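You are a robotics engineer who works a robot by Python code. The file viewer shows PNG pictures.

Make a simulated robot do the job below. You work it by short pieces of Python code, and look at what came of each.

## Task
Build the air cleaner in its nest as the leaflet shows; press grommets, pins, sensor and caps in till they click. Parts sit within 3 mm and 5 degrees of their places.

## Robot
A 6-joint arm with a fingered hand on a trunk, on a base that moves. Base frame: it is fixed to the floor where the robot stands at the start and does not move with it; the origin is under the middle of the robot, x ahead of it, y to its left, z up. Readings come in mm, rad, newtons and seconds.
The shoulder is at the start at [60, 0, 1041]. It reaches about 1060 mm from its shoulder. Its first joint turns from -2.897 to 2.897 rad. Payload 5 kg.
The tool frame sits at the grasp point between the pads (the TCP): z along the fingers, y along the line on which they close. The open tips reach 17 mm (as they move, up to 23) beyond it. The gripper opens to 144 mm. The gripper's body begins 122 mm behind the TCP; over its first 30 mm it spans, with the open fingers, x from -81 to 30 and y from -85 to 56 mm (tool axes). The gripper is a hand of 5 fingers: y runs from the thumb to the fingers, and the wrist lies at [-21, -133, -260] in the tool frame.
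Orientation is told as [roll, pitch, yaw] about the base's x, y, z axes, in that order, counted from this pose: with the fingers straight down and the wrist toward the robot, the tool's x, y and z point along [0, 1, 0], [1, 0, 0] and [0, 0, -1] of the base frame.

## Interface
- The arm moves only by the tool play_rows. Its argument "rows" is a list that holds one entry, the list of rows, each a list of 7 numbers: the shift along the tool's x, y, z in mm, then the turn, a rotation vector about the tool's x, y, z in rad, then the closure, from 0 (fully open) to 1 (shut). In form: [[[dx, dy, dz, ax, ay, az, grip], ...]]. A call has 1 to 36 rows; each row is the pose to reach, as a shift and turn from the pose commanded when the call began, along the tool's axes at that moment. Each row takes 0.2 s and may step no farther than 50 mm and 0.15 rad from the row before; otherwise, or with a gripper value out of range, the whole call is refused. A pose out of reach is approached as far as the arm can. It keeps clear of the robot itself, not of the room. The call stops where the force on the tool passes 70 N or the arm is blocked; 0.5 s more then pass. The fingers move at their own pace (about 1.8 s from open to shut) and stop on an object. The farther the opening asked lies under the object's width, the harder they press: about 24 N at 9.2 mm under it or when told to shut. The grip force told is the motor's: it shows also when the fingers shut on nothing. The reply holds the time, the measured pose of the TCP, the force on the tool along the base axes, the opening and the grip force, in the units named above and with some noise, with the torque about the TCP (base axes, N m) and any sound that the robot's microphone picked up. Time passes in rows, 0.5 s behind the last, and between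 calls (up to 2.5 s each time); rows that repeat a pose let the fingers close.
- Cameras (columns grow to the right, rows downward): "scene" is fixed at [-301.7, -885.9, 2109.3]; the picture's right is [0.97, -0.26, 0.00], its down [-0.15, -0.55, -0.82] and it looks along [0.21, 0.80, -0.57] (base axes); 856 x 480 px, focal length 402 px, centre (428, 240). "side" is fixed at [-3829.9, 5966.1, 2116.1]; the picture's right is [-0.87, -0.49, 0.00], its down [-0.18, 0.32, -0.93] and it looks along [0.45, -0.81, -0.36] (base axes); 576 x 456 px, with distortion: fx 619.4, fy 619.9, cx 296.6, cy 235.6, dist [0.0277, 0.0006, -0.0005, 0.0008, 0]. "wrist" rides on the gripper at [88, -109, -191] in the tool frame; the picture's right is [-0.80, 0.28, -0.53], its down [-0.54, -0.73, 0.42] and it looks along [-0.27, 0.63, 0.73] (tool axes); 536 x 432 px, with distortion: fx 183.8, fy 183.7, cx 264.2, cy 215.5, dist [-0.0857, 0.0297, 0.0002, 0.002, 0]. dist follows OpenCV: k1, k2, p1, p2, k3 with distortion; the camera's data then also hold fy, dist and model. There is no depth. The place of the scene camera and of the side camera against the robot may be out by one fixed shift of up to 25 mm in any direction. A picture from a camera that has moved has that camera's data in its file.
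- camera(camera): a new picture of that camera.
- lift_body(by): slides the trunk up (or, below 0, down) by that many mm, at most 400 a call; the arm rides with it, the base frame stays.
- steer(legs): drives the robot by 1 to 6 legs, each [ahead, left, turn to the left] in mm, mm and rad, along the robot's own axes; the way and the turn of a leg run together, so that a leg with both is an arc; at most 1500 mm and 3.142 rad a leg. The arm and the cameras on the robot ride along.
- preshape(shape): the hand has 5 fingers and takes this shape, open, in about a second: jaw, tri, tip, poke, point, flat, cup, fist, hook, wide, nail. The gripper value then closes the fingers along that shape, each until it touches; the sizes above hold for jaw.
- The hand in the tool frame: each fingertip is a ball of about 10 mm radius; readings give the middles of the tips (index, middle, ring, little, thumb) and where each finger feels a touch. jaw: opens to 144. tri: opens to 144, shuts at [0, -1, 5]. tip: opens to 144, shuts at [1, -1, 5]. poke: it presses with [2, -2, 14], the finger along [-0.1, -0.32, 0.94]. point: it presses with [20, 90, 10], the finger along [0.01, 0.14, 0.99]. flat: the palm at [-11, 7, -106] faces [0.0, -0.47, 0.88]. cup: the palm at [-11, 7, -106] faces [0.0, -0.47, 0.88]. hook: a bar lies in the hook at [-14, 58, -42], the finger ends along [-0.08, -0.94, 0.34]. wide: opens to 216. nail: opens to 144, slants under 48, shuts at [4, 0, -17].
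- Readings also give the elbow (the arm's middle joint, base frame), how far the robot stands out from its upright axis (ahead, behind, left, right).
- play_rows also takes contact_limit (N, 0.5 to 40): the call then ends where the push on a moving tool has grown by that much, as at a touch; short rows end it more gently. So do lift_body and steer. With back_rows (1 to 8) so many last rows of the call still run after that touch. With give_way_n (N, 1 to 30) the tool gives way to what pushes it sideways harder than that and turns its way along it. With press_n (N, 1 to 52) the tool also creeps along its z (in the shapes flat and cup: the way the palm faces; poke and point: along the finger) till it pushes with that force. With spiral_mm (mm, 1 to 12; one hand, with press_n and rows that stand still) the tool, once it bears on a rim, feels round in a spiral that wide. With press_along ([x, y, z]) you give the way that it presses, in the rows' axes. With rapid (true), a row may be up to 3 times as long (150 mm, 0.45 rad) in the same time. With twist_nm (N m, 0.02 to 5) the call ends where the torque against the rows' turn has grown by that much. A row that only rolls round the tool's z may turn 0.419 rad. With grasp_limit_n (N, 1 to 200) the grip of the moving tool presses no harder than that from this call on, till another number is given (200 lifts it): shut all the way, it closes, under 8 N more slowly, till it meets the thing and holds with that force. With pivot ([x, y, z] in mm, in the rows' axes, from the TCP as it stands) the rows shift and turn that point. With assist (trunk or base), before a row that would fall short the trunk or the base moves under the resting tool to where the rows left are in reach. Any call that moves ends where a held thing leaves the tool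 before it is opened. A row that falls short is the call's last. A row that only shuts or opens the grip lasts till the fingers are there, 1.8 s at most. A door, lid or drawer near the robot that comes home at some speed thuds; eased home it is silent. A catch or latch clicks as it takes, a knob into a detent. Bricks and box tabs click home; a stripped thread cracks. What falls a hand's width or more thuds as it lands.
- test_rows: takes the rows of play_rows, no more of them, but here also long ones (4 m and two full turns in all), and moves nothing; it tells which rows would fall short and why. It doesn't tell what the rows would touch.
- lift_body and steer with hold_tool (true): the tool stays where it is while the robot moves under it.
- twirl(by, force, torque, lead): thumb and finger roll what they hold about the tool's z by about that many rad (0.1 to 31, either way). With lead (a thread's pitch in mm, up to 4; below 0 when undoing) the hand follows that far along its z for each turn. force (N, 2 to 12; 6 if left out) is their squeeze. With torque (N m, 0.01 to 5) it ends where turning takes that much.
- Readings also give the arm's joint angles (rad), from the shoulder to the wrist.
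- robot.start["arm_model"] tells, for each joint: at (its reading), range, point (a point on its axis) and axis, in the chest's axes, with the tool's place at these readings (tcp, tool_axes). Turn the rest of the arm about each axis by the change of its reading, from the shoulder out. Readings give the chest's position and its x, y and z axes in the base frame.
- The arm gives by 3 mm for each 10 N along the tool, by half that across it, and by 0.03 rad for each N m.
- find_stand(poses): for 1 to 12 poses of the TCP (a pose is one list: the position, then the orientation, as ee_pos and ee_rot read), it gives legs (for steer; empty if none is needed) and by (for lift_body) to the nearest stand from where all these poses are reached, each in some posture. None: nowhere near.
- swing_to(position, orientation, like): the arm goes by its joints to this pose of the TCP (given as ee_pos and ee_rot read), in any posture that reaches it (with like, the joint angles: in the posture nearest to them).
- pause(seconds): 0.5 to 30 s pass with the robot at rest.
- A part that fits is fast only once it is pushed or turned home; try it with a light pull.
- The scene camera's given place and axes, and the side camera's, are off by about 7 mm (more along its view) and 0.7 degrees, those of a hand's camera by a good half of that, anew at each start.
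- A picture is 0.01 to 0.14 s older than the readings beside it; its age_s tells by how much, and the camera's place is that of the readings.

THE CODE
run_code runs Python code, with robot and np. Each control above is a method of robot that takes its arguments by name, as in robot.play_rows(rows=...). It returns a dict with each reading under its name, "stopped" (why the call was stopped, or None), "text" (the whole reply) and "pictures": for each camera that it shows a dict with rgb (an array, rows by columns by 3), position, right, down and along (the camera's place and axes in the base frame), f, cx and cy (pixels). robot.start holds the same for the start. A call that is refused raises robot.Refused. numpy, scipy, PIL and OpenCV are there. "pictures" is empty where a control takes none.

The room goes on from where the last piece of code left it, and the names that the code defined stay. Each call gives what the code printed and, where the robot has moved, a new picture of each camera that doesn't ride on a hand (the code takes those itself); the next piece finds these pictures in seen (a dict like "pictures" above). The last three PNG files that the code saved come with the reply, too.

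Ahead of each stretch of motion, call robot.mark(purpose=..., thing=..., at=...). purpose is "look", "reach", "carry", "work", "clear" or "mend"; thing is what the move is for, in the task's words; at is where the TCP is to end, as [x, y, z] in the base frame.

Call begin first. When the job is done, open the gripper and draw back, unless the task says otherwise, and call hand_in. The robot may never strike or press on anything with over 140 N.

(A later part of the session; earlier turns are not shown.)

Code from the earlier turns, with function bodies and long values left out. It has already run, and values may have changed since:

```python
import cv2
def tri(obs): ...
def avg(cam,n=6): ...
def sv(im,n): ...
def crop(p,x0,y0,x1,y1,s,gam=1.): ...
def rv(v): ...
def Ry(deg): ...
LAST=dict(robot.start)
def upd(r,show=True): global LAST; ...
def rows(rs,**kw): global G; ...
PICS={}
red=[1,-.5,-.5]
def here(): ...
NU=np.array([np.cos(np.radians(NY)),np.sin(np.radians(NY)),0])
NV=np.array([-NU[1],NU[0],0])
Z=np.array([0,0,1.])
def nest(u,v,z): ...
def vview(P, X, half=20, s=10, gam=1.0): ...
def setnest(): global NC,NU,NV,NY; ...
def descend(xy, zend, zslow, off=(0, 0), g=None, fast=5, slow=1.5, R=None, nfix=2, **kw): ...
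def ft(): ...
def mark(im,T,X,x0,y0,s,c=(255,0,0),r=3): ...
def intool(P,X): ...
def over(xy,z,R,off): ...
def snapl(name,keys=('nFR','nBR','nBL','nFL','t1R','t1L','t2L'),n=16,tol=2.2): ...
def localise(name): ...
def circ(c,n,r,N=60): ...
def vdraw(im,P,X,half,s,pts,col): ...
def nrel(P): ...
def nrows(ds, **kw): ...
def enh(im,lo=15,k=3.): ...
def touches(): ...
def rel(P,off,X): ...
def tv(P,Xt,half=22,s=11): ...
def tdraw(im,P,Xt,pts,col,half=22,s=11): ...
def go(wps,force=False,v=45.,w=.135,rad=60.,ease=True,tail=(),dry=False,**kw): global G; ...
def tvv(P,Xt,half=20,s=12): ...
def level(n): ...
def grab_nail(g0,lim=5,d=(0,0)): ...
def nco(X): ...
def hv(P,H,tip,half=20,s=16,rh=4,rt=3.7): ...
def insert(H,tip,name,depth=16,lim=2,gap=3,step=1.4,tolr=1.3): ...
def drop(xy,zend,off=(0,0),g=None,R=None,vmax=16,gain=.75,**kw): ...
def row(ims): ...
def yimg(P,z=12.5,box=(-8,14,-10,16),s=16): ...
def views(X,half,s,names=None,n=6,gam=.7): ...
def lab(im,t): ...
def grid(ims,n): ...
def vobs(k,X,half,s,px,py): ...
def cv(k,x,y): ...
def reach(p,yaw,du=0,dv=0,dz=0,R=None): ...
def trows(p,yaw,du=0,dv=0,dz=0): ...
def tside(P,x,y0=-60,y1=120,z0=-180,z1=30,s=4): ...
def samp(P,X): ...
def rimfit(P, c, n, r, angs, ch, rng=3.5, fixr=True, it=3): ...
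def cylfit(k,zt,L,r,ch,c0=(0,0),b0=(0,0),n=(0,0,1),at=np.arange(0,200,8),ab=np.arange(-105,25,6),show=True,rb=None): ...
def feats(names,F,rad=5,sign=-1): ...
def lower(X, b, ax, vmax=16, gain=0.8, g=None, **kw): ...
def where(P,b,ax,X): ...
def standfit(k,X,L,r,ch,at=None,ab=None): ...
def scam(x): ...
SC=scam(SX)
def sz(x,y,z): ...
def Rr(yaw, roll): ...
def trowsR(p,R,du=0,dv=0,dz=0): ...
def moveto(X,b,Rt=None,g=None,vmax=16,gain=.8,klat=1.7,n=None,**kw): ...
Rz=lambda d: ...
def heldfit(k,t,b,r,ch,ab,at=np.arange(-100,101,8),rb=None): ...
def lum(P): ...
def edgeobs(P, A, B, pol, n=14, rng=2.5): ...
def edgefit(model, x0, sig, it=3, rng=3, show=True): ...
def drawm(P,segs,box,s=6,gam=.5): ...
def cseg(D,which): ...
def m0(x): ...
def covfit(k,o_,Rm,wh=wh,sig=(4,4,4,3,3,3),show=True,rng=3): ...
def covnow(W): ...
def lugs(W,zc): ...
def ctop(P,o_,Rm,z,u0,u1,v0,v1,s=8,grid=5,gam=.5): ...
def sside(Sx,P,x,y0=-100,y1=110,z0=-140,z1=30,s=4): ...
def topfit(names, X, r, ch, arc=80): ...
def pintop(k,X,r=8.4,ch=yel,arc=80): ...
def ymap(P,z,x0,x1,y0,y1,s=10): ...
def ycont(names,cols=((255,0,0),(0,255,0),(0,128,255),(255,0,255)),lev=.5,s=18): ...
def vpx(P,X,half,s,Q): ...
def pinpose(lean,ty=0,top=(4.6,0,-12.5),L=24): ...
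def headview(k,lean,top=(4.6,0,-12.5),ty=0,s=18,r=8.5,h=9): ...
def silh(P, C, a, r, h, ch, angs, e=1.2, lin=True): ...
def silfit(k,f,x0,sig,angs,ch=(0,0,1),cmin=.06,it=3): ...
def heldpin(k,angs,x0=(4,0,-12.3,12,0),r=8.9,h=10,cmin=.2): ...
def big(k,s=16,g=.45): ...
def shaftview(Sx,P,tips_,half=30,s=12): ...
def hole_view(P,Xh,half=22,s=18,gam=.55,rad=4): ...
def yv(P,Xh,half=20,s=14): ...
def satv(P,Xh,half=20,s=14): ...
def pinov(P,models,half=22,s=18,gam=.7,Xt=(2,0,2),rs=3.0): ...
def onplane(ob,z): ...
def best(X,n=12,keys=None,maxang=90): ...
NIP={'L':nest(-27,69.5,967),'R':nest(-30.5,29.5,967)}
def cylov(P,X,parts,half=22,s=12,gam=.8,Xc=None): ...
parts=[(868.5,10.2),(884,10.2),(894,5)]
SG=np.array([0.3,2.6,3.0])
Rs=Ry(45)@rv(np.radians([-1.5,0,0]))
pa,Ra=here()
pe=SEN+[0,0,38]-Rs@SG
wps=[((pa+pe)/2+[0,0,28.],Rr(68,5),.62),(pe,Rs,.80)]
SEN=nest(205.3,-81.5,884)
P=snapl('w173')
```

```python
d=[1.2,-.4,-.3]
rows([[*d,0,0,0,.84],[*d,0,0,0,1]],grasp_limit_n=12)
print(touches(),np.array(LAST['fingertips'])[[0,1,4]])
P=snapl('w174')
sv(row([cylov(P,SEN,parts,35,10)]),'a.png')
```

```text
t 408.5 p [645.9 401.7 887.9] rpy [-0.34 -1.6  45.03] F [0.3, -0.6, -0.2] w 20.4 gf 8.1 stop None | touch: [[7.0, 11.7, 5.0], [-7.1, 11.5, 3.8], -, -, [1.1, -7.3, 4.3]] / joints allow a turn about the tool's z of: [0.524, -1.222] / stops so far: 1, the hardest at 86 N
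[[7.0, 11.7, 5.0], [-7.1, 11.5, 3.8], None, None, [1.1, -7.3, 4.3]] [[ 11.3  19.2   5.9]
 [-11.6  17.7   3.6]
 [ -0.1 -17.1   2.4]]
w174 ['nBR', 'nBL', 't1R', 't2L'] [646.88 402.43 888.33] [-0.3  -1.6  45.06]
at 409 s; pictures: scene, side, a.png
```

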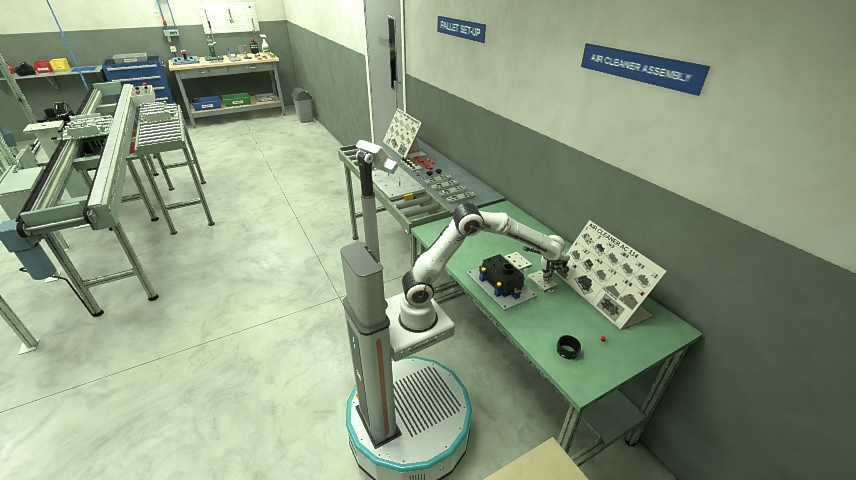

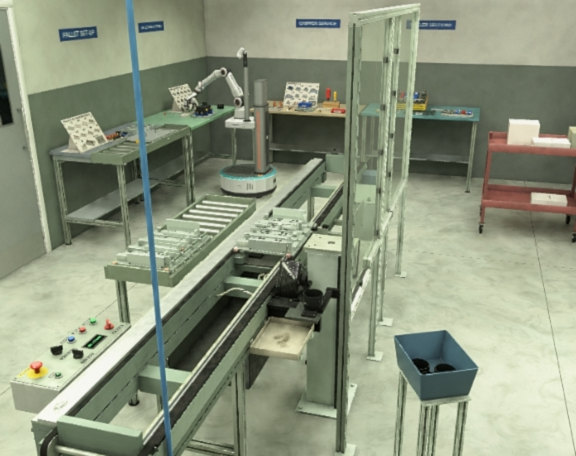

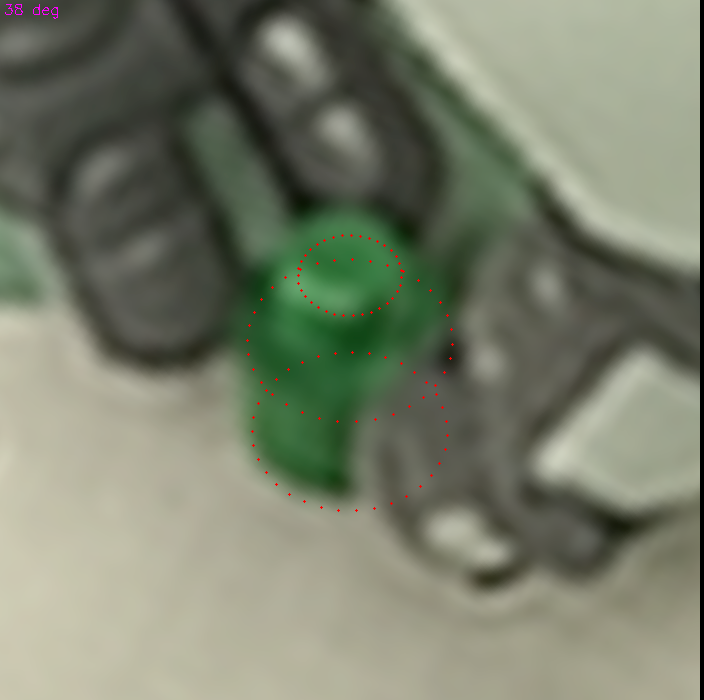

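```python
BOSS=nest(22.4,57.1,962.9)
robot.mark(purpose='carry',thing='sensor',at=[float(x) for x in BOSS+[0,0,18]])
nrows([(0,0,z,1) for z in (2.5,7,13,21,32,44)])
P=snapl('w175',n=30); print(touches(),np.array(LAST['fingertips'])[[0,1,4]])
Sx=dict(SC); Sx['rgb']=avg('scene',24)['rgb']
def heldov(P,top,ax,parts,half=30,s=12,gam=.7,cam=None,Xt=(0,2,8)):
    # parts: (distance down the axis from top, radius); all in the tool frame
    C=P if cam is None else cam; Xc=P['tcp']+P['R']@np.array(Xt,float); im=vview(C,Xc,half,s,gam); top=np.array(top,float); ax=np.array(ax,float)/np.linalg.norm(ax)
    for h,r_ in parts:
        q=np.array(circ(top+h*ax,ax,r_,36)); q=vpx(C,Xc,half,s,P['tcp']+q@P['R'].T)
        for x,y in q: cv2.circle(im,(int(x),int(y)),1,(255,0,0),-1)
    return im
SP=[(-10,5.2),(0,10.2),(15.5,10.2),(29,5.8)]
st=np.array([0,3.2,3.]); sa=P['R'].T@-Z
sv(row([heldov(P,st,sa,SP),vview(P,P['tcp']+P['R']@np.array([0,2,8.]),30,12,.7),heldov(P,st,sa,SP,40,5,cam=Sx)]),'a.png')
```

```text
t 410.2 p [647.7 401.5 932.8] rpy [ 0.   -1.32 45.03] F [0.2, -0.9, -1.3] w 18.0 gf 8.2 stop None | touch: [[8.1, 11.9, 5.3], [-6.5, 10.7, 4.1], -, -, [1.2, -7.6, 4.0]] / joints allow a turn about the tool's z of: [0.524, -1.222] / stops so far: 1, the hardest at 86 N
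w175 ['nBR', 'nBL', 't1R', 't2L'] [647.44 401.66 932.75] [ 0.03 -1.32 45.03]
[[8.1, 11.9, 5.3], [-6.5, 10.7, 4.1], None, None, [1.2, -7.6, 4.0]] [[ 11.3  19.2   5.9]
 [-12.6  17.5   5.3]
 [ -0.1 -16.    3.2]]
at 410 s; pictures: scene, side, a.png
```

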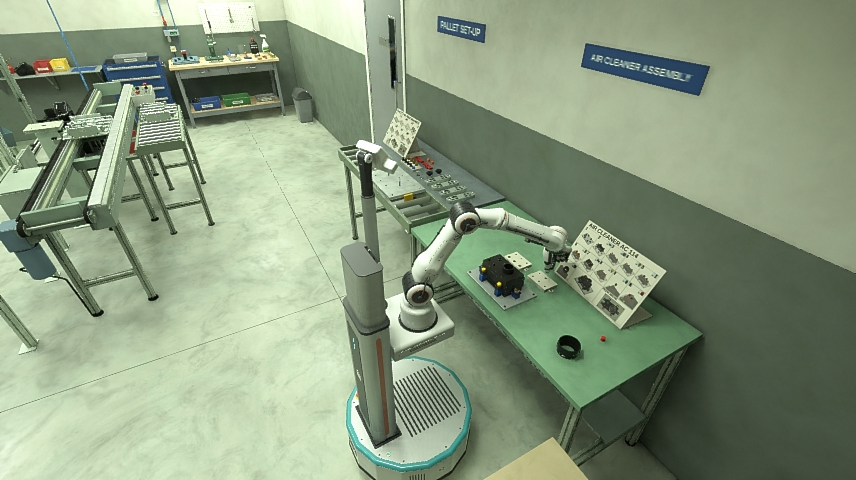

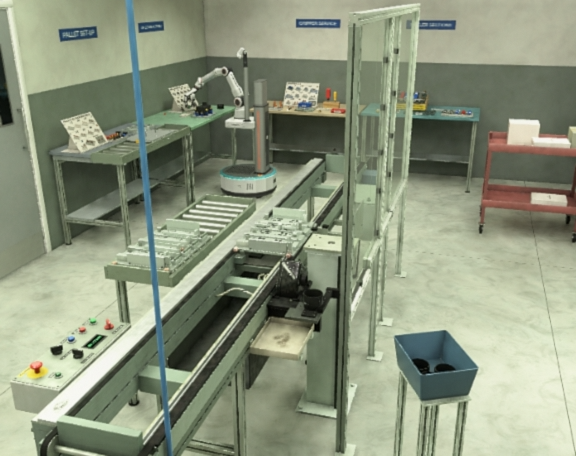

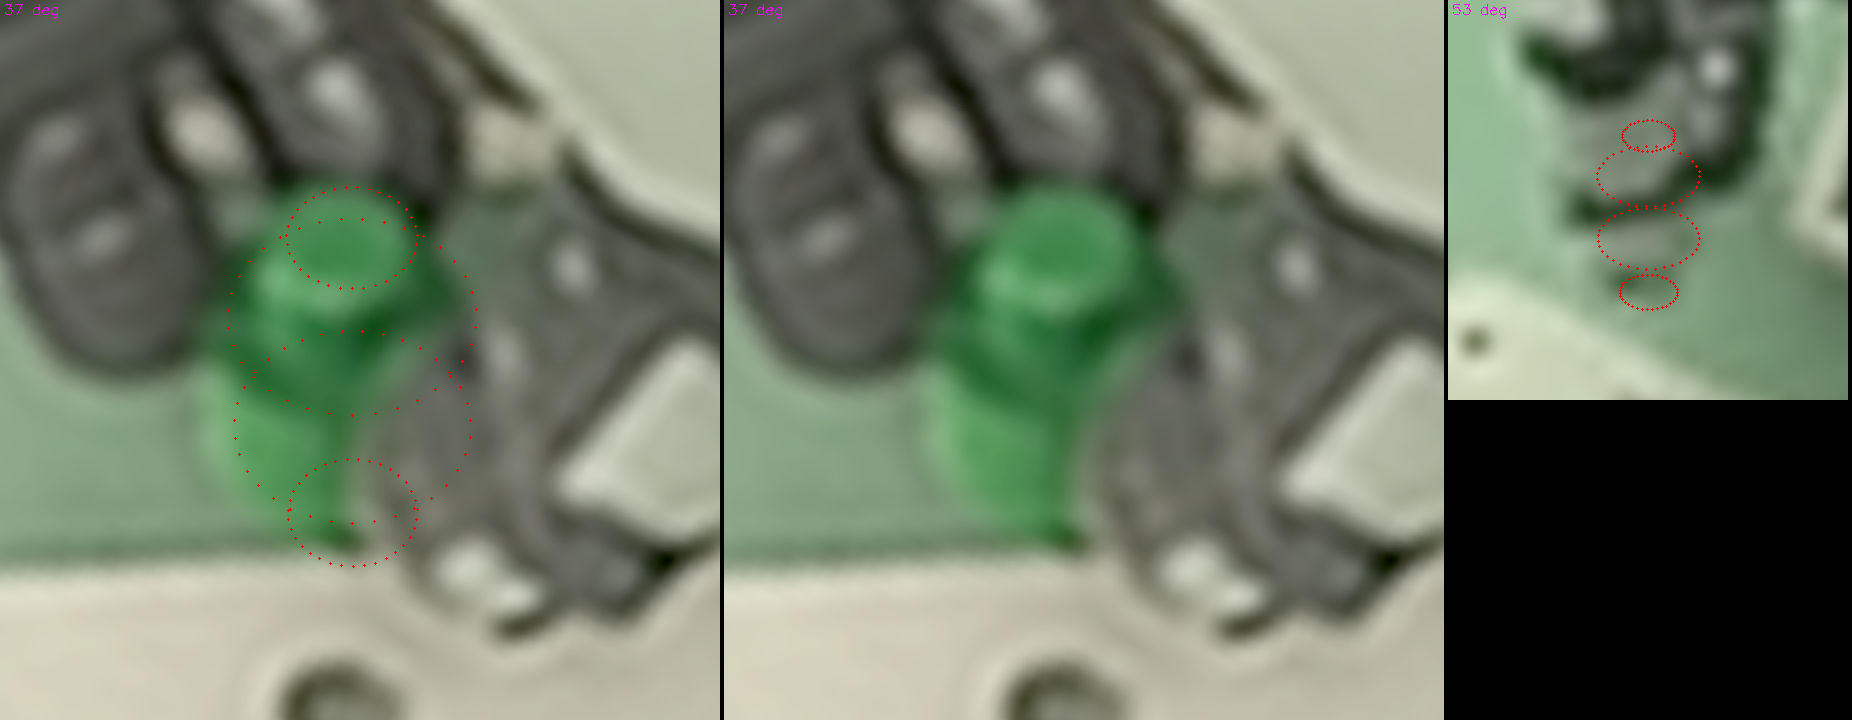

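```python
st=np.array([1.2,3.2,3.6]); sa=P['R'].T@-Z
stip=st+29*sa
Rb=Ry(25)@rv(np.radians([-1.3,0,0]))
pe=BOSS+[0,0,30]-Rb@stip
pa,Ra=here()
wps=[(nest(140,-30,1022),Ry(38)@rv(np.radians([-1.3,0,0])),1.),(pe+[0,0,3.]+20*NU-14*NV,Rb,1.),(pe,Rb,1.)]
go(wps,v=34,rad=60)
P=snapl('w176',n=30); print(touches())
where(P,stip,sa,BOSS)
Sx=dict(SC); Sx['rgb']=avg('scene',24)['rgb']
sv(row([heldov(P,st,sa,SP,36,11,Xt=(0,2,25)),vview(P,P['tcp']+P['R']@np.array([0,2,25.]),36,11,.7),heldov(P,st,sa,SP,45,4,cam=Sx,Xt=(0,2,25))]),'a.png')
```

```text
rows 10 maxerr 0.0001 minsv 0.22 minmarg 0.37 maxdq 0.22 qend [-0.01 -0.32  0.    2.2   0.01  0.7  -0.49]
t 412.8 p [ 434.3  497.2 1022.7] rpy [ 0.06 -1.6  25.21] F [0.3, 0.3, 0.2] w 15.2 gf 8.5 stop None | touch: [[7.4, 12.3, 5.3], [-7.5, 10.1, 4.5], -, -, [1.2, -8.1, 4.8]] / joints allow a turn about the tool's z of: [0.0, -1.92] / stops so far: 1, the hardest at 86 N
w176 ['nFR', 'nBL', 'nFL', 't1L'] [ 434.15  498.17 1022.73] [ 0.23 -1.56 25.19]
[[7.4, 12.3, 5.3], [-7.5, 10.1, 4.5], None, None, [1.2, -8.1, 4.8]]
off [-1.41  2.08 27.32] lean [0.2  0.24]
at 413 s; pictures: scene, side, a.png
```

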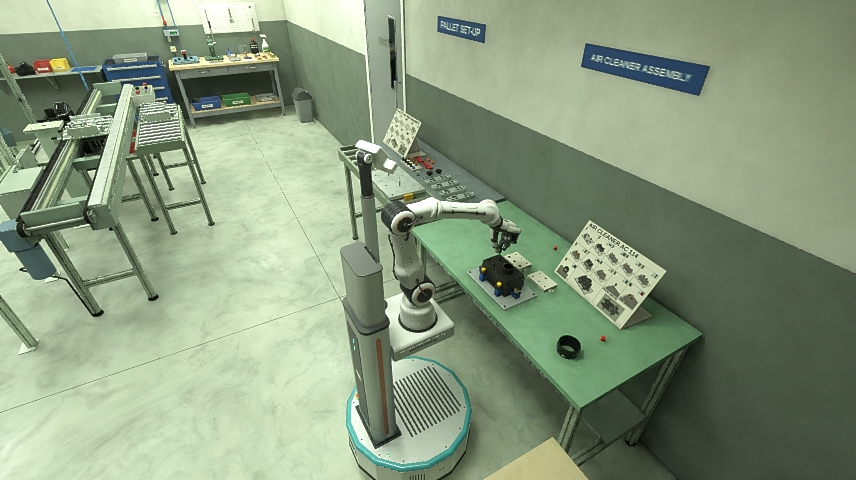

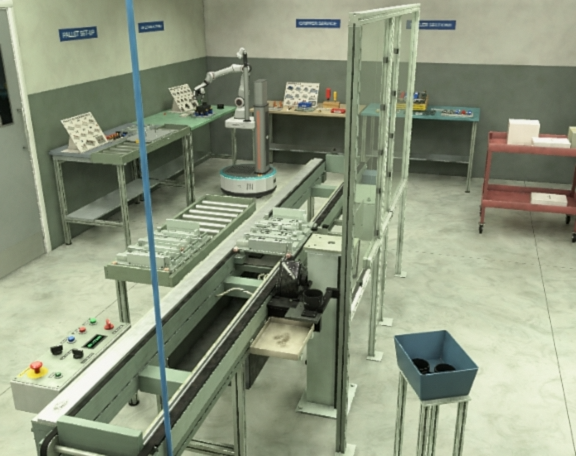

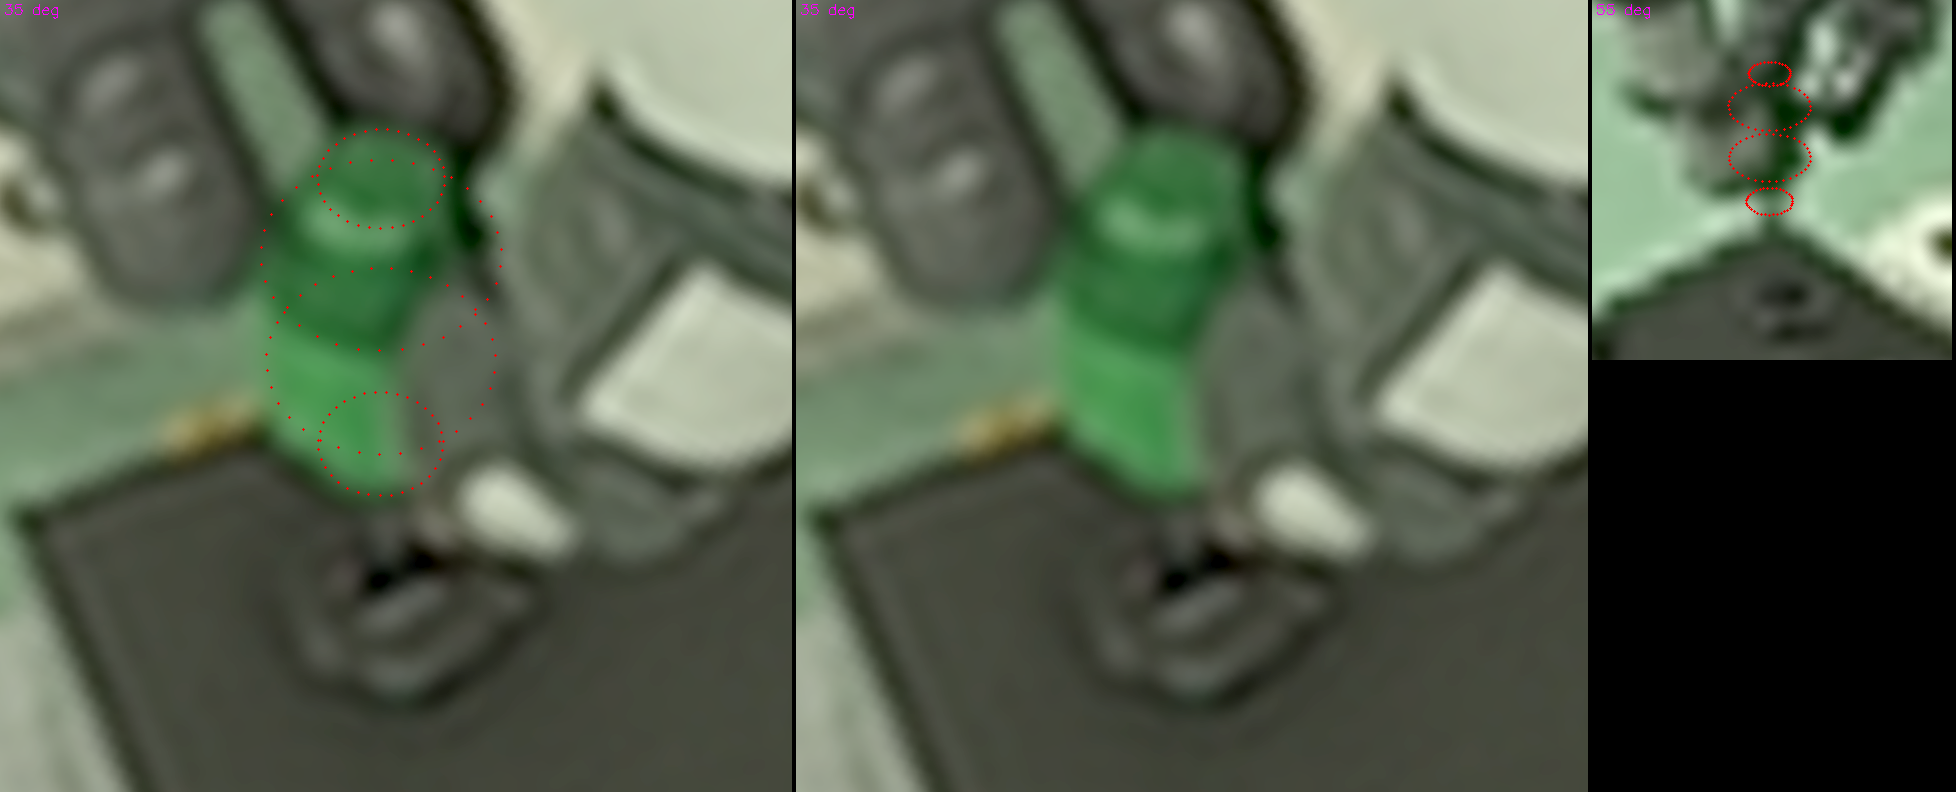

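```python
st=np.array([1.5,3.4,3.6]); stip=st+29*sa
lower(BOSS+[0,0,4],stip,sa,vmax=9)
P=snapl('w177',n=30); print(touches())
where(P,stip,sa,BOSS)
def addc(im,P,Xc,half,s,C_,r_,col=(0,255,255)):
    q=vpx(P,Xc,half,s,np.array(circ(np.array(C_),Z,r_,36)))
    for x,y in q: cv2.circle(im,(int(x),int(y)),1,col,-1)
    return im
Xc=P['tcp']+P['R']@np.array([0,2,20.])
im=heldov(P,st,sa,SP,30,13,Xt=(0,2,20)); addc(im,P,Xc,30,13,BOSS,6.3); addc(im,P,Xc,30,13,BOSS,12)
sv(row([im,vview(P,Xc,30,13,.6)]),'a.png')
```

```text
corr [ 1.43 -1.65] turn [ 0.24 -0.19 -0.  ] rows 4
t 413.9 p [ 436.   495.8 1001.3] rpy [-0.11 -0.97 25.15] F [0.0, -0.2, -0.6] w 16.4 gf 8.5 stop None | touch: [[8.3, 11.7, 5.6], [-7.2, 10.5, 4.0], -, -, [0.6, -8.5, 4.0]] / joints allow a turn about the tool's z of: [0.0, 0.0] / stops so far: 1, the hardest at 86 N
w177 ['nFR', 'nBL', 'nFL', 't1L'] [ 435.85  496.   1001.34] [-0.07 -1.09 25.2 ]
[[8.3, 11.7, 5.6], [-7.2, 10.5, 4.0], None, None, [0.6, -8.5, 4.0]]
off [-0.33 -0.29  5.91] lean [-0.2  -0.15]
at 414 s; pictures: scene, side, a.png
```

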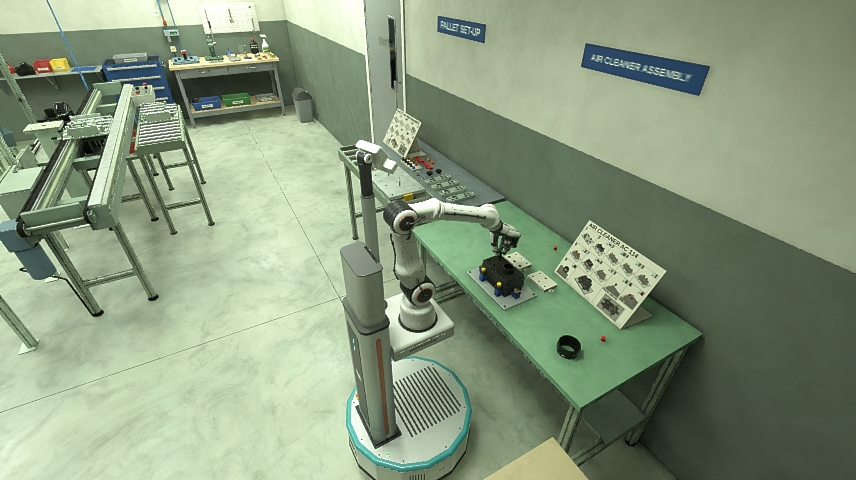

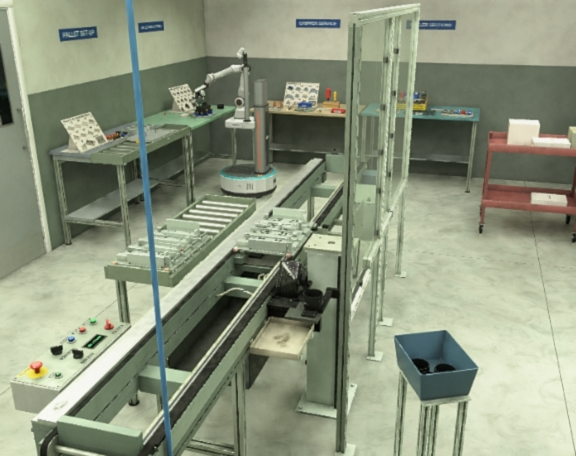

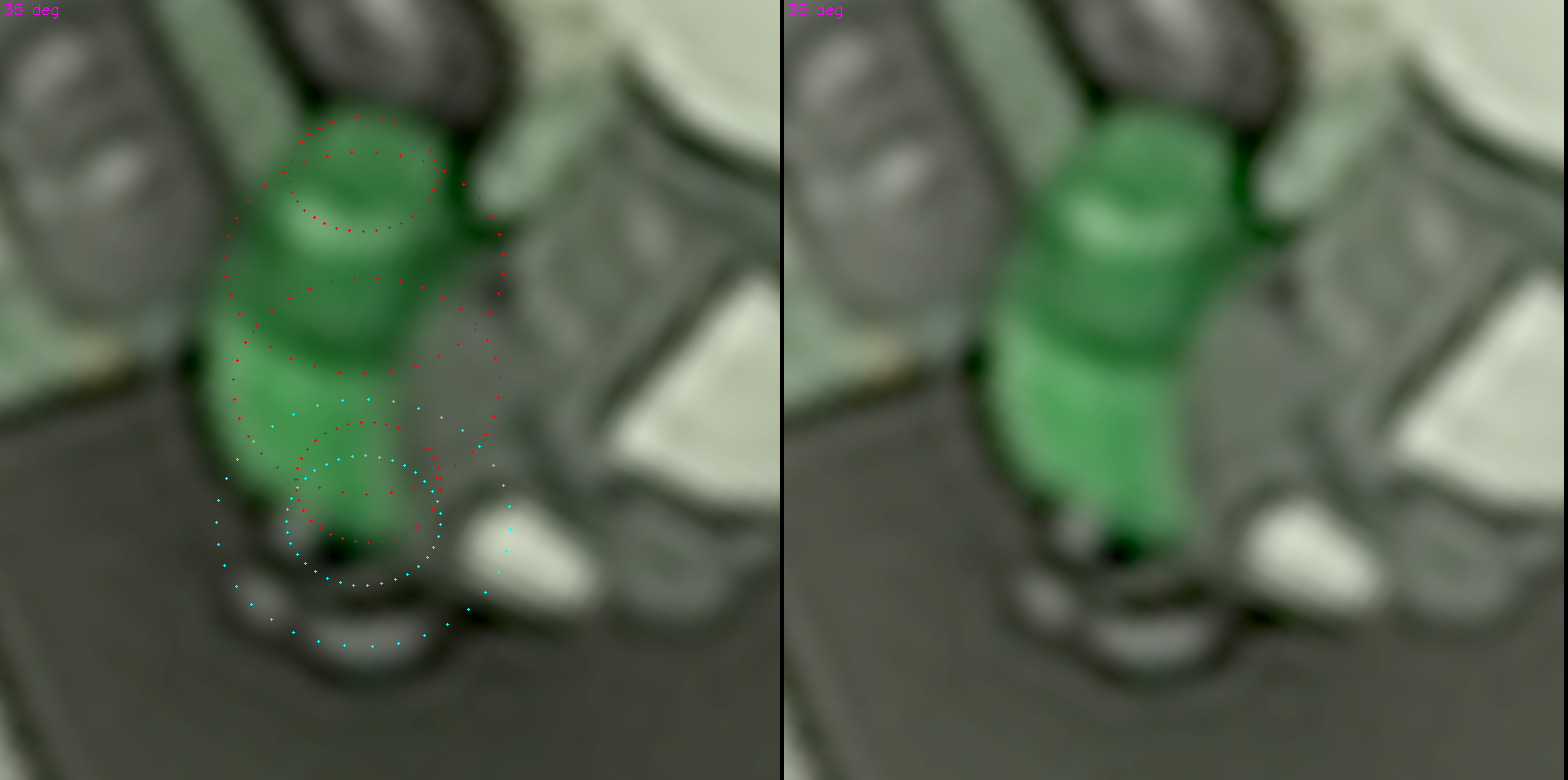

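```python
print(LAST['joint angles'],trowsR(here()[0]-[0,0,26],here()[1]))
nrows([(.2,.1,-d,1) for d in np.arange(2,20.1,2)],contact_limit=4)
P=snapl('w178',n=30); print(touches(),LAST['ft_torque'])
where(P,stip,sa,BOSS)
Xc=P['tcp']+P['R']@np.array([0,2,20.])
im=heldov(P,st,sa,SP,30,13,Xt=(0,2,20)); addc(im,P,Xc,30,13,BOSS,6.3); addc(im,P,Xc,30,13,BOSS,12)
sv(row([im,vview(P,Xc,30,13,.6)]),'a.png')
```

```text
[0.002, -0.29, 0.0, 2.238, 0.063, 0.639, -0.513] every row is in reach fingertips at the last pose, as now bent (base f
t 416.4 p [435.4 495.9 981.3] rpy [-0.11 -1.38 25.27] F [0.3, -0.1, 3.5] w 15.0 gf 12.1 stop None | touch: [[8.7, 12.3, 5.8], [-6.9, 10.7, 5.5], -, -, [0.3, -6.9, 3.0]] / joints allow a turn about the tool's z of: [0.0, 0.0] / heard: snap / stops so far: 1, the hardest at 86 N
w178 ['nFR', 'nBL', 'nFL', 't1L'] [435.83 495.69 982.17] [-0.09 -1.34 25.17]
[[8.7, 12.3, 5.8], [-6.9, 10.7, 5.5], None, None, [0.3, -6.9, 3.0]] [0.02, 0.0, 0.01]
off [ -0.27  -0.58 -13.25] lean [ 0.05 -0.12]
at 416 s; pictures: scene, side, a.png
```

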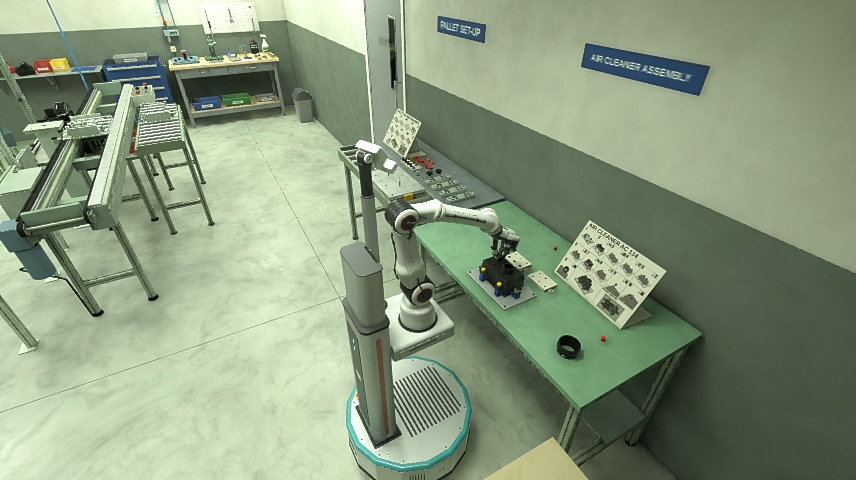

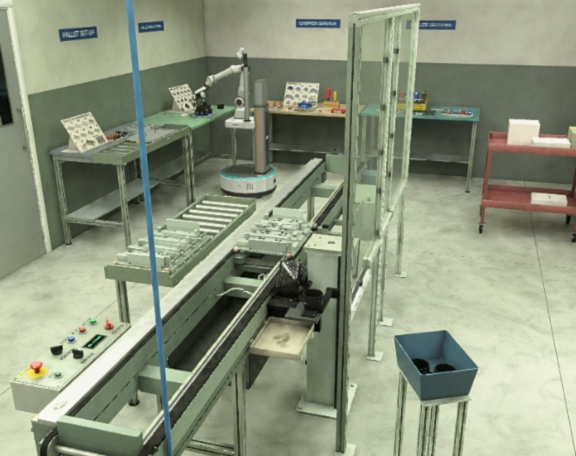

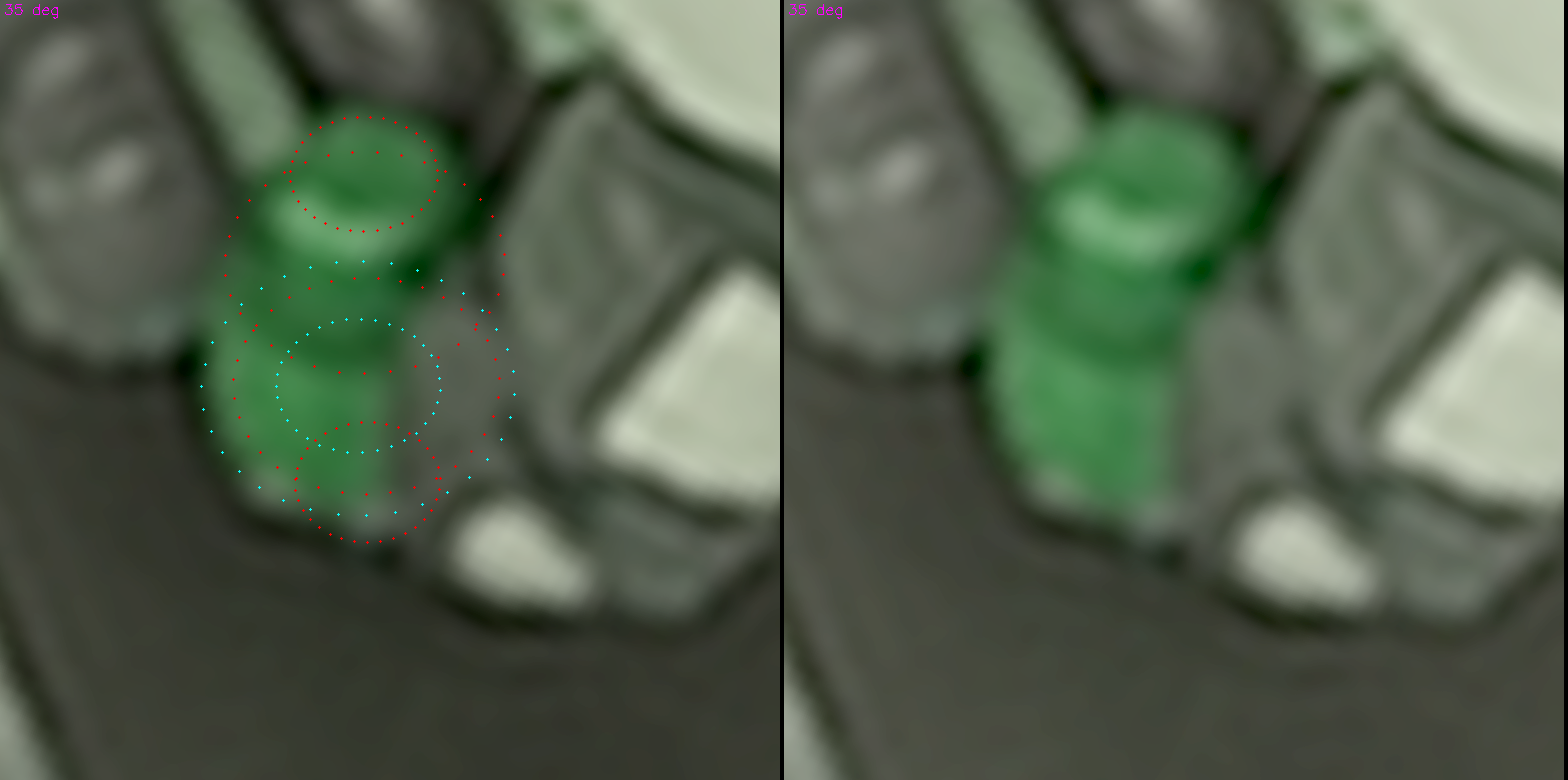

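```python
robot.mark(purpose='work',thing='sensor',at=[float(x) for x in here()[0]])
nrows([(0,0,-1,1),(0,0,-2,1)],contact_limit=8)
nrows([(0,0,1.5,1),(0,0,3,1),(0,0,4.3,1)])
print(touches())
```

```text
t 417.0 p [435.4 495.9 980.8] rpy [ 0.   -1.38 25.27] F [1.3, 0.9, 5.3] w 16.4 gf 11.7 stop None | touch: [[7.8, 12.1, 4.8], [-7.5, 10.2, 4.4], -, -, [1.7, -6.2, 4.1]] / joints allow a turn about the tool's z of: [0.0, 0.0] / stops so far: 1, the hardest at 86 N
t 418.1 p [435.  495.8 982.9] rpy [-0.17 -1.03 25.27] F [0.3, 1.0, -2.1] w 14.3 gf 11.8 stop None | touch: [[8.2, 12.3, 5.5], [-6.6, 9.7, 4.9], -, -, [0.9, -8.8, 2.8]] / joints allow a turn about the tool's z of: [0.0, 0.0] / stops so far: 1, the hardest at 86 N
[[8.2, 12.3, 5.5], [-6.6, 9.7, 4.9], None, None, [0.9, -8.8, 2.8]]
at 418 s; pictures: scene, side
```

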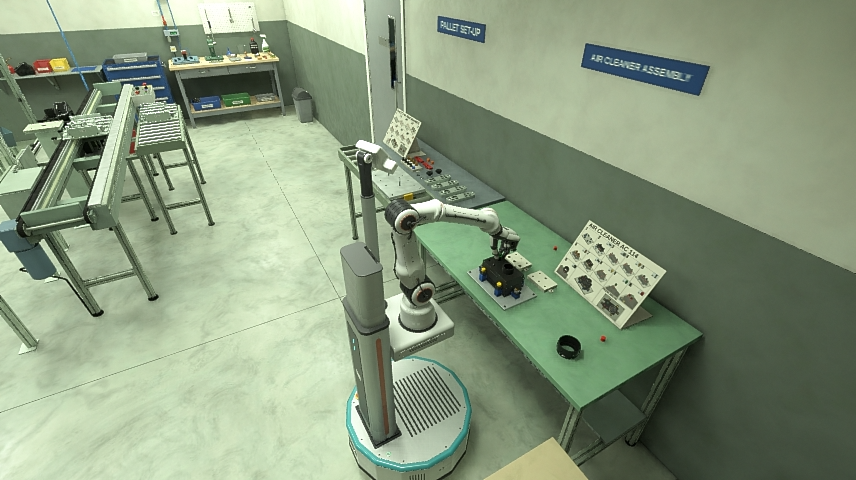

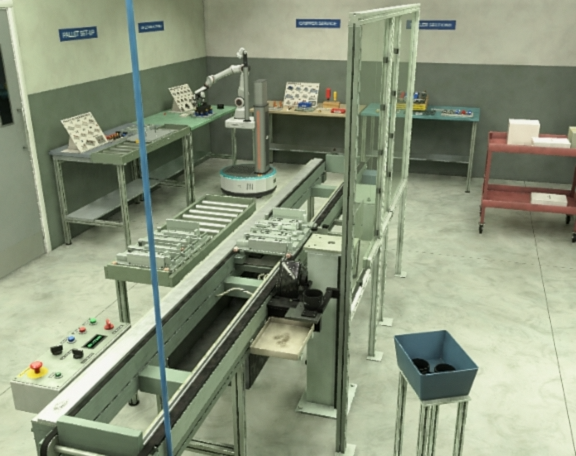

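```python
CAP={'L':np.array([828,624.8,861.]),'R':np.array([686.4,11.7,861.])}
ims=[]
for nm in 'LR':
    b=best(CAP[nm],14); print(nm,nco(CAP[nm]),b)
    ims+=[lab(vview(PICS[k],CAP[nm],20,5.5,.8),k) for _,k,_,_ in b]
sv(grid(ims,7),'a.png')
for yaw in (25,15,5,-5,-20):
    for pit in (0,-10):
        R_=Ry(yaw)@rv(np.radians([pit,0,0])); print(yaw,pit,trowsR(CAP['L']+[0,0,9],R_)[:40],'|',trowsR(CAP['L']+[0,0,55],R_)[:40],reach(CAP['L']+[0,0,9],0,R=R_)[1:])
```

```text
L [430.13  92.45 861.  ] [(326, 'w93', [308, 268], 38), (327, 'w92', [309, 268], 38), (364, 'w91', [294, 275], 32), (385, 'w34', [218, 103], 60), (386, 'w33', [218, 104], 60), (395, 'w74', [277, 146], 60), (400, 'w125', [54, 100], 58), (400, 'w126', [54, 100], 58), (401, 'w68', [294, 159], 62), (402, 'w32', [211, 119], 55), (404, 'w67', [293, 160], 61), (408, 'w73', [269, 155], 57), (409, 'w54', [310, 171], 62), (409, 'w75', [269, 156], 57)]
R [ 154.91 -473.41  861.  ] [(269, 'w84', [208, 251], 23), (269, 'w85', [209, 251], 23), (270, 'w108', [212, 403], 26), (271, 'w107', [213, 400], 25), (296, 'w4', [219, 406], 21), (308, 'w106', [194, 397], 22), (320, 'w82', [200, 259], 20), (320, 'w83', [200, 259], 20), (403, 'w3', [341, 361], 47), (508, 'w125', [390, 220], 66), (508, 'w126', [390, 220], 66), (523, 'w124', [379, 225], 63), (527, 'w127', [375, 228], 61), (531, 'w2', [328, 276], 50)]
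25 0 every row is in reach fingertips at the  | every row is in reach fingertips at the  (np.float64(1.6633649043474542e-05), np.float64(0.11792319438200094), np.float64(0.5158126780609664))
25 -10 every row is in reach fingertips at the  | every row is in reach fingertips at the  (np.float64(6.549416437038413e-05), np.float64(0.19764682158916086), np.float64(0.9485431260759489))
15 0 every row is in reach fingertips at the  | every row is in reach fingertips at the  (np.float64(5.884278987190406e-06), np.float64(0.1382729573413351), np.float64(0.5812205571259186))
15 -10 every row is in reach fingertips at the  | every row is in reach fingertips at the  (np.float64(5.950235423070314e-05), np.float64(0.19447065481970735), np.float64(0.9832153427366987))
5 0 every row is in reach fingertips at the  | every row is in reach fingertips at the  (np.float64(6.486174314257059e-06), np.float64(0.13665509520152505), np.float64(0.580431492646209))
5 -10 every row is in reach fingertips at the  | every row is in reach fingertips at the  (np.float64(9.225077228451067e-05), np.float64(0.18679639434893627), np.float64(0.9728251256096911))
-5 0 every row is in reach fingertips at the  | every row is in reach fingertips at the  (np.float64(2.191845970138063e-05), np.float64(0.11467735665346483), np.float64(0.5130712528671014))
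-5 -10 every row is in reach fingertips at the  | every row is in reach fingertips at the  (np.float64(1.4296135694607823e-07), np.float64(0.19547288870686805), np.float64(0.9160324190841649))
-20 0 would fall short: row 1 (row 1: the arm  | would fall short: row 1 (row 1: the arm  (np.float64(0.034067482412835075), np.float64(0.09350617673710894), np.float64(0.12862923019462702))
-20 -10 every row is in reach fingertips at the  | every row is in reach fingertips at the  (np.float64(1.5577139267329893e-06), np.float64(0.1724404097984331), np.float64(0.7227260997402547))
at 418 s; pictures: scene, side, a.png
```

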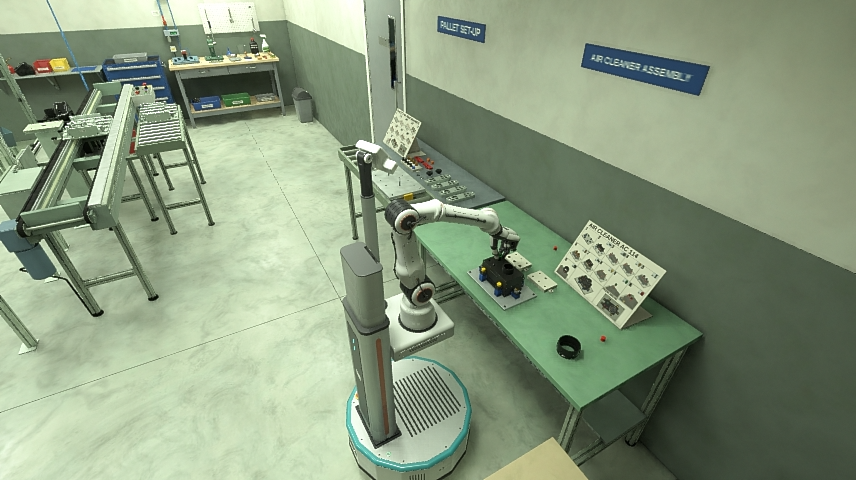

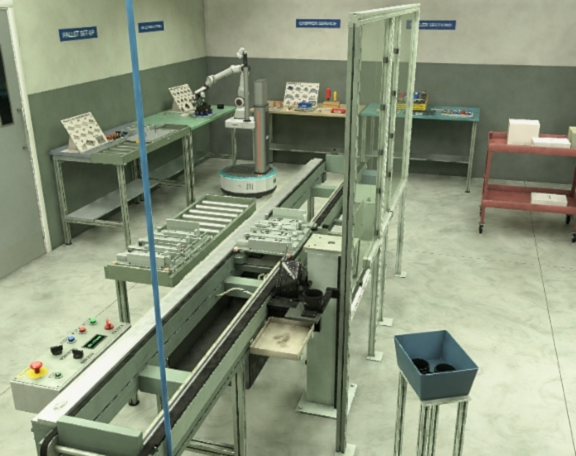

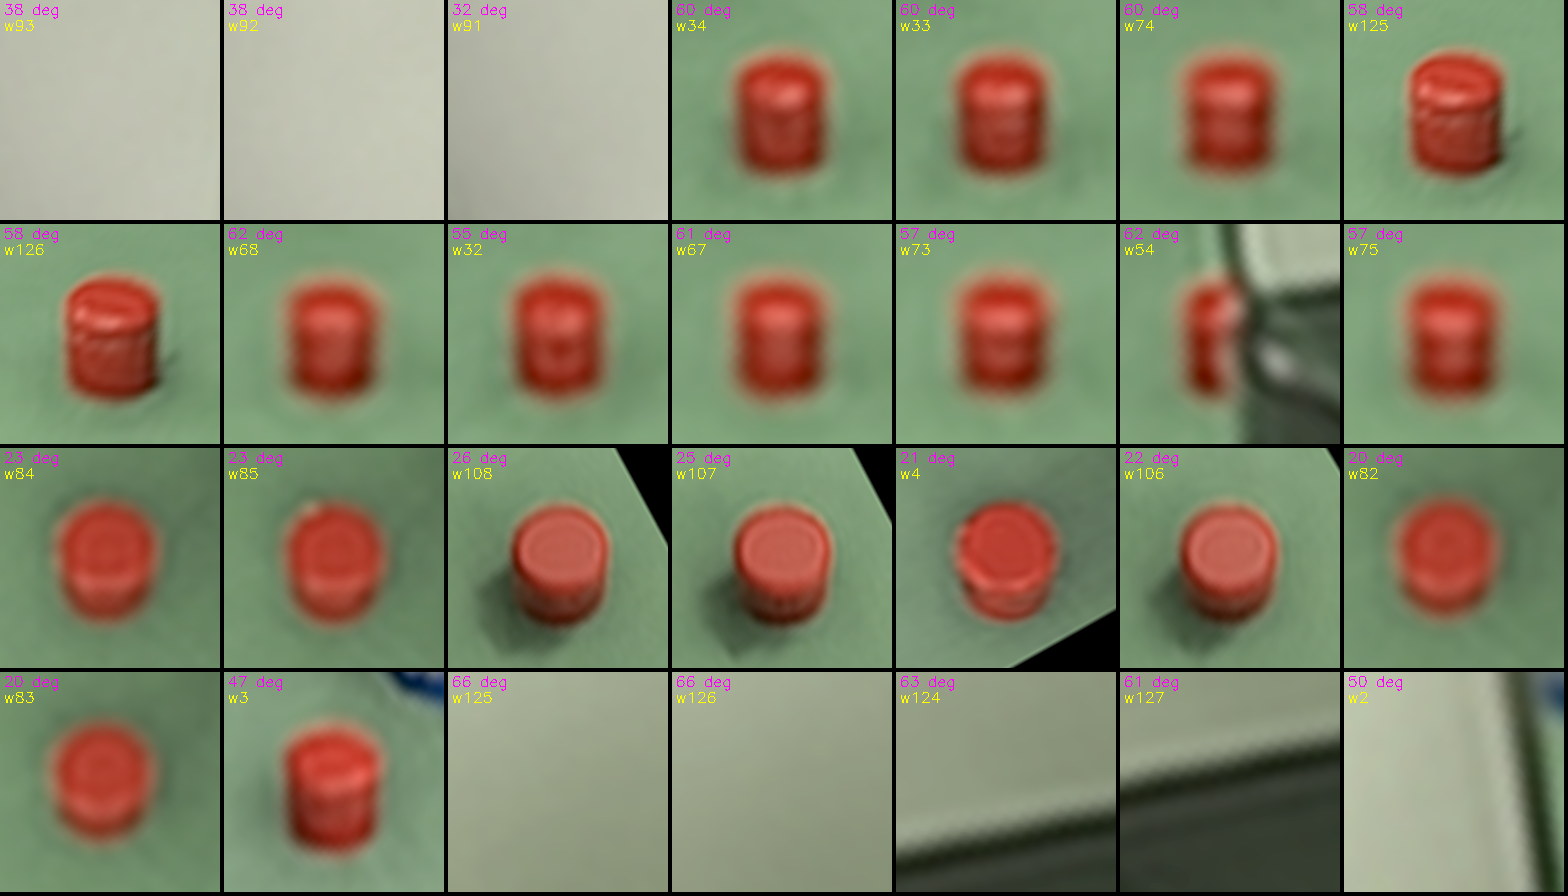

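```python
obL=[vobs(k,NIP['L'],16,6,x,y) for k,x,y in (('w135',101,86),('w130',99,85),('w129',88,89),('w136',98,88),('w156',102,85),('w146',98,105),('w142',98,106),('w149',106,91),('w148',104,91),('w150',104,91))]
obR=[vobs(k,NIP['R'],16,6,x,y) for k,x,y in (('w135',96,104),('w130',100,104),('w129',88,102),('w136',97,110),('w156',105,90),('w146',96,101),('w142',96,104),('w149',110,90),('w148',108,90),('w150',107,89))]
NIP2={}
for nm,ob in (('L',obL),('R',obR)):
    Xn,e=tri(ob); NIP2[nm]=Xn; print(nm,nco(Xn),e)
for nm in 'LR':
    for yaw in (60,40,15,0,-20,-40,-60):
        R_=Ry(yaw); q,e,s_,m=reach(NIP2[nm]+[0,0,8],0,R=R_); q2,e2,s2,m2=reach(NIP2[nm]+[0,0,60],0,R=R_)
        print(nm,yaw,trowsR(NIP2[nm]+[0,0,8],R_)[:22],'|',trowsR(NIP2[nm]+[0,0,60],R_)[:22],np.round([e,s_,m,s2,m2],2),q)
```

```text
L [-26.74  71.37 967.2 ] [0.14 0.26 0.23 0.62 0.44 0.48 0.39 0.55 0.23 0.27]
R [-29.99  31.36 967.51] [0.5  0.73 0.27 0.72 0.52 0.46 0.32 0.86 0.53 0.36]
L 60 every row is in reach  | every row is in reach  [0.   0.33 0.32 0.35 0.41] [ 0.13 -0.23  0.    2.25  0.45  0.98 -1.6 ]
L 40 every row is in reach  | every row is in reach  [0.   0.23 0.22 0.26 0.32] [ 0.04 -0.34  0.    2.34  0.32  0.72 -1.01]
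L 15 every row is in reach  | every row is in reach  [0.   0.18 0.18 0.22 0.28] [-0.15 -0.4   0.    2.39 -0.32  0.6   0.09]
L 0 every row is in reach  | every row is in reach  [0.   0.23 0.19 0.26 0.29] [-0.27 -0.39  0.    2.37 -0.71  0.74  0.67]
L -20 every row is in reach  | every row is in reach  [0.   0.34 0.26 0.36 0.35] [-0.39 -0.3   0.    2.31 -0.99  1.03  1.11]
L -40 every row is in reach  | every row is in reach  [0.   0.44 0.36 0.44 0.45] [-0.46 -0.18  0.    2.2  -1.09  1.32  1.36]
L -60 every row is in reach  | every row is in reach  [0.   0.43 0.49 0.42 0.58] [-0.48 -0.05  0.    2.07 -1.12  1.59  1.54]
R 60 every row is in reach  | every row is in reach  [0.   0.35 0.33 0.37 0.42] [ 0.25 -0.22  0.    2.24  0.44  1.06 -1.73]
R 40 every row is in reach  | every row is in reach  [0.   0.25 0.22 0.28 0.32] [ 0.17 -0.34  0.    2.34  0.38  0.79 -1.2 ]
R 15 every row is in reach  | every row is in reach  [0.   0.18 0.16 0.22 0.26] [-0.01 -0.43  0.    2.41 -0.15  0.6  -0.16]
R 0 every row is in reach  | every row is in reach  [0.   0.21 0.16 0.24 0.26] [-0.13 -0.42  0.    2.4  -0.59  0.69  0.48]
R -20 every row is in reach  | every row is in reach  [0.   0.31 0.21 0.33 0.31] [-0.28 -0.36  0.    2.35 -0.94  0.96  1.01]
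R -40 every row is in reach  | every row is in reach  [0.   0.41 0.31 0.43 0.4 ] [-0.36 -0.24  0.    2.26 -1.08  1.25  1.31]
R -60 every row is in reach  | every row is in reach  [0.   0.44 0.43 0.43 0.52] [-0.39 -0.11  0.    2.13 -1.12  1.52  1.5 ]
at 418 s; pictures: scene, side
```

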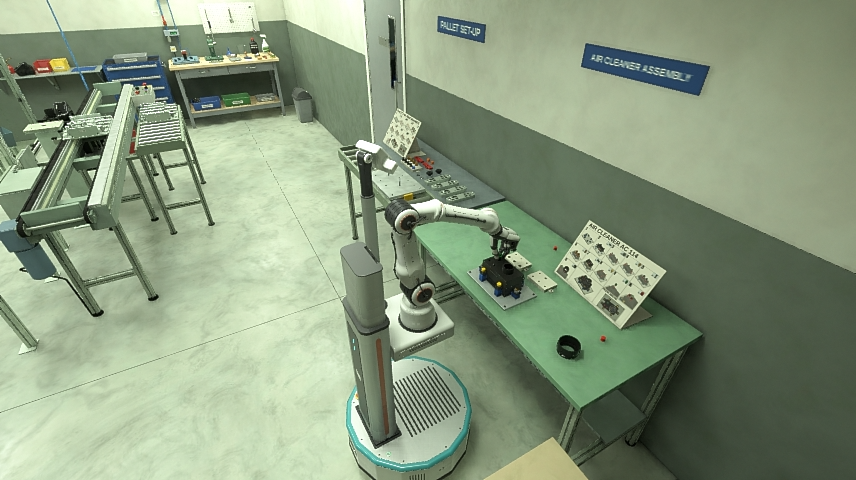

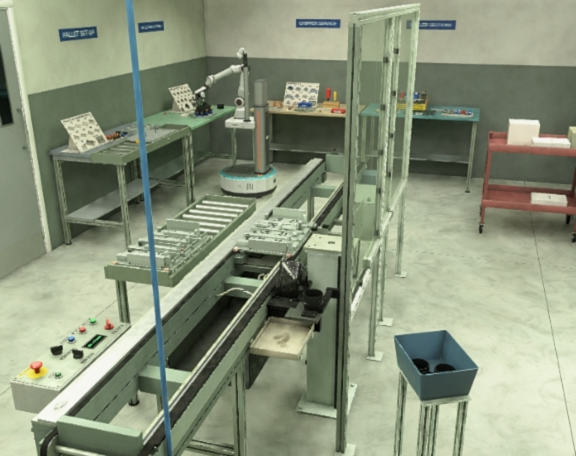

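```python
NIP=NIP2
CT={'L':nest(430.1,92.4,867.8),'R':np.array([686.4,11.7,867.8])}
CG=np.array([0.9,3.2,3.2])
robot.mark(purpose='clear',thing='sensor',at=[float(x) for x in here()[0]+[0,0,42]])
nrows([(0,0,0,.86),(0,0,0,.82),(0,0,5,.82),(0,0,20,.82),(4,0,42,.82)])
Rk=Ry(12)@rv(np.radians([-1.5,0,0]))
robot.mark(purpose='reach',thing='red cap 1',at=[float(x) for x in CT['L']-Rk@CG])
pe=CT['L']+[0,0,40]-Rk@CG
wps=[(nest(110,65,1035),Ry(22),.82),(pe+[0,0,45.]-40*NU,Rk,.82),(pe,Rk,.82)]
go(wps,v=44,rad=80)
P=snapl('w179')
where(P,CG,np.array([0,0,1.]),CT['L']); print(np.array(LAST['fingertips'])[[0,1,4]])
cparts=[(851.8,8.5),(867.8,8.5)]
t_,b_=standfit('w179',CT['L'],16,8.5,red)
sv(row([cylov(P,CT['L'],cparts,40,9),crop(P,0,0,536,432,1.6,.8)]),'a.png')
```

```text
t 420.8 p [ 440.   497.5 1024.5] rpy [-0.17 -1.03 25.27] F [1.1, -0.1, 0.4] w 24.1 gf 0.1 stop None | joints allow a turn about the tool's z of: [0.0, -1.92] / stops so far: 1, the hardest at 86 N
rows 12 maxerr 0.0001 minsv 0.15 minmarg 0.44 maxdq 0.21 qend [-0.08  1.02  0.    0.67 -0.35  0.92 -0.07]
t 424.5 p [827.  621.6 914.7] rpy [ 0.11 -1.89 11.92] F [0.1, -0.2, 0.7] w 24.1 gf 0.1 stop None | joints allow a turn about the tool's z of: [0.524, -0.349] / stops so far: 1, the hardest at 86 N
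w179 [] [826.33 620.89 914.  ] [ 0.17 -1.9  11.9 ]
off [ 0.85 -2.54 43.11] lean [1.9  0.13]
[[ 12.8  22.7   5.6]
 [-12.2  23.6   5.9]
 [  0.2 -23.7   4.5]]
w179 top [431.41  92.9  867.8 ] (8.5, 0.21) bot [431.9   92.86 851.8 ] (8.5, 0.1)
at 425 s; pictures: scene, side, a.png
```

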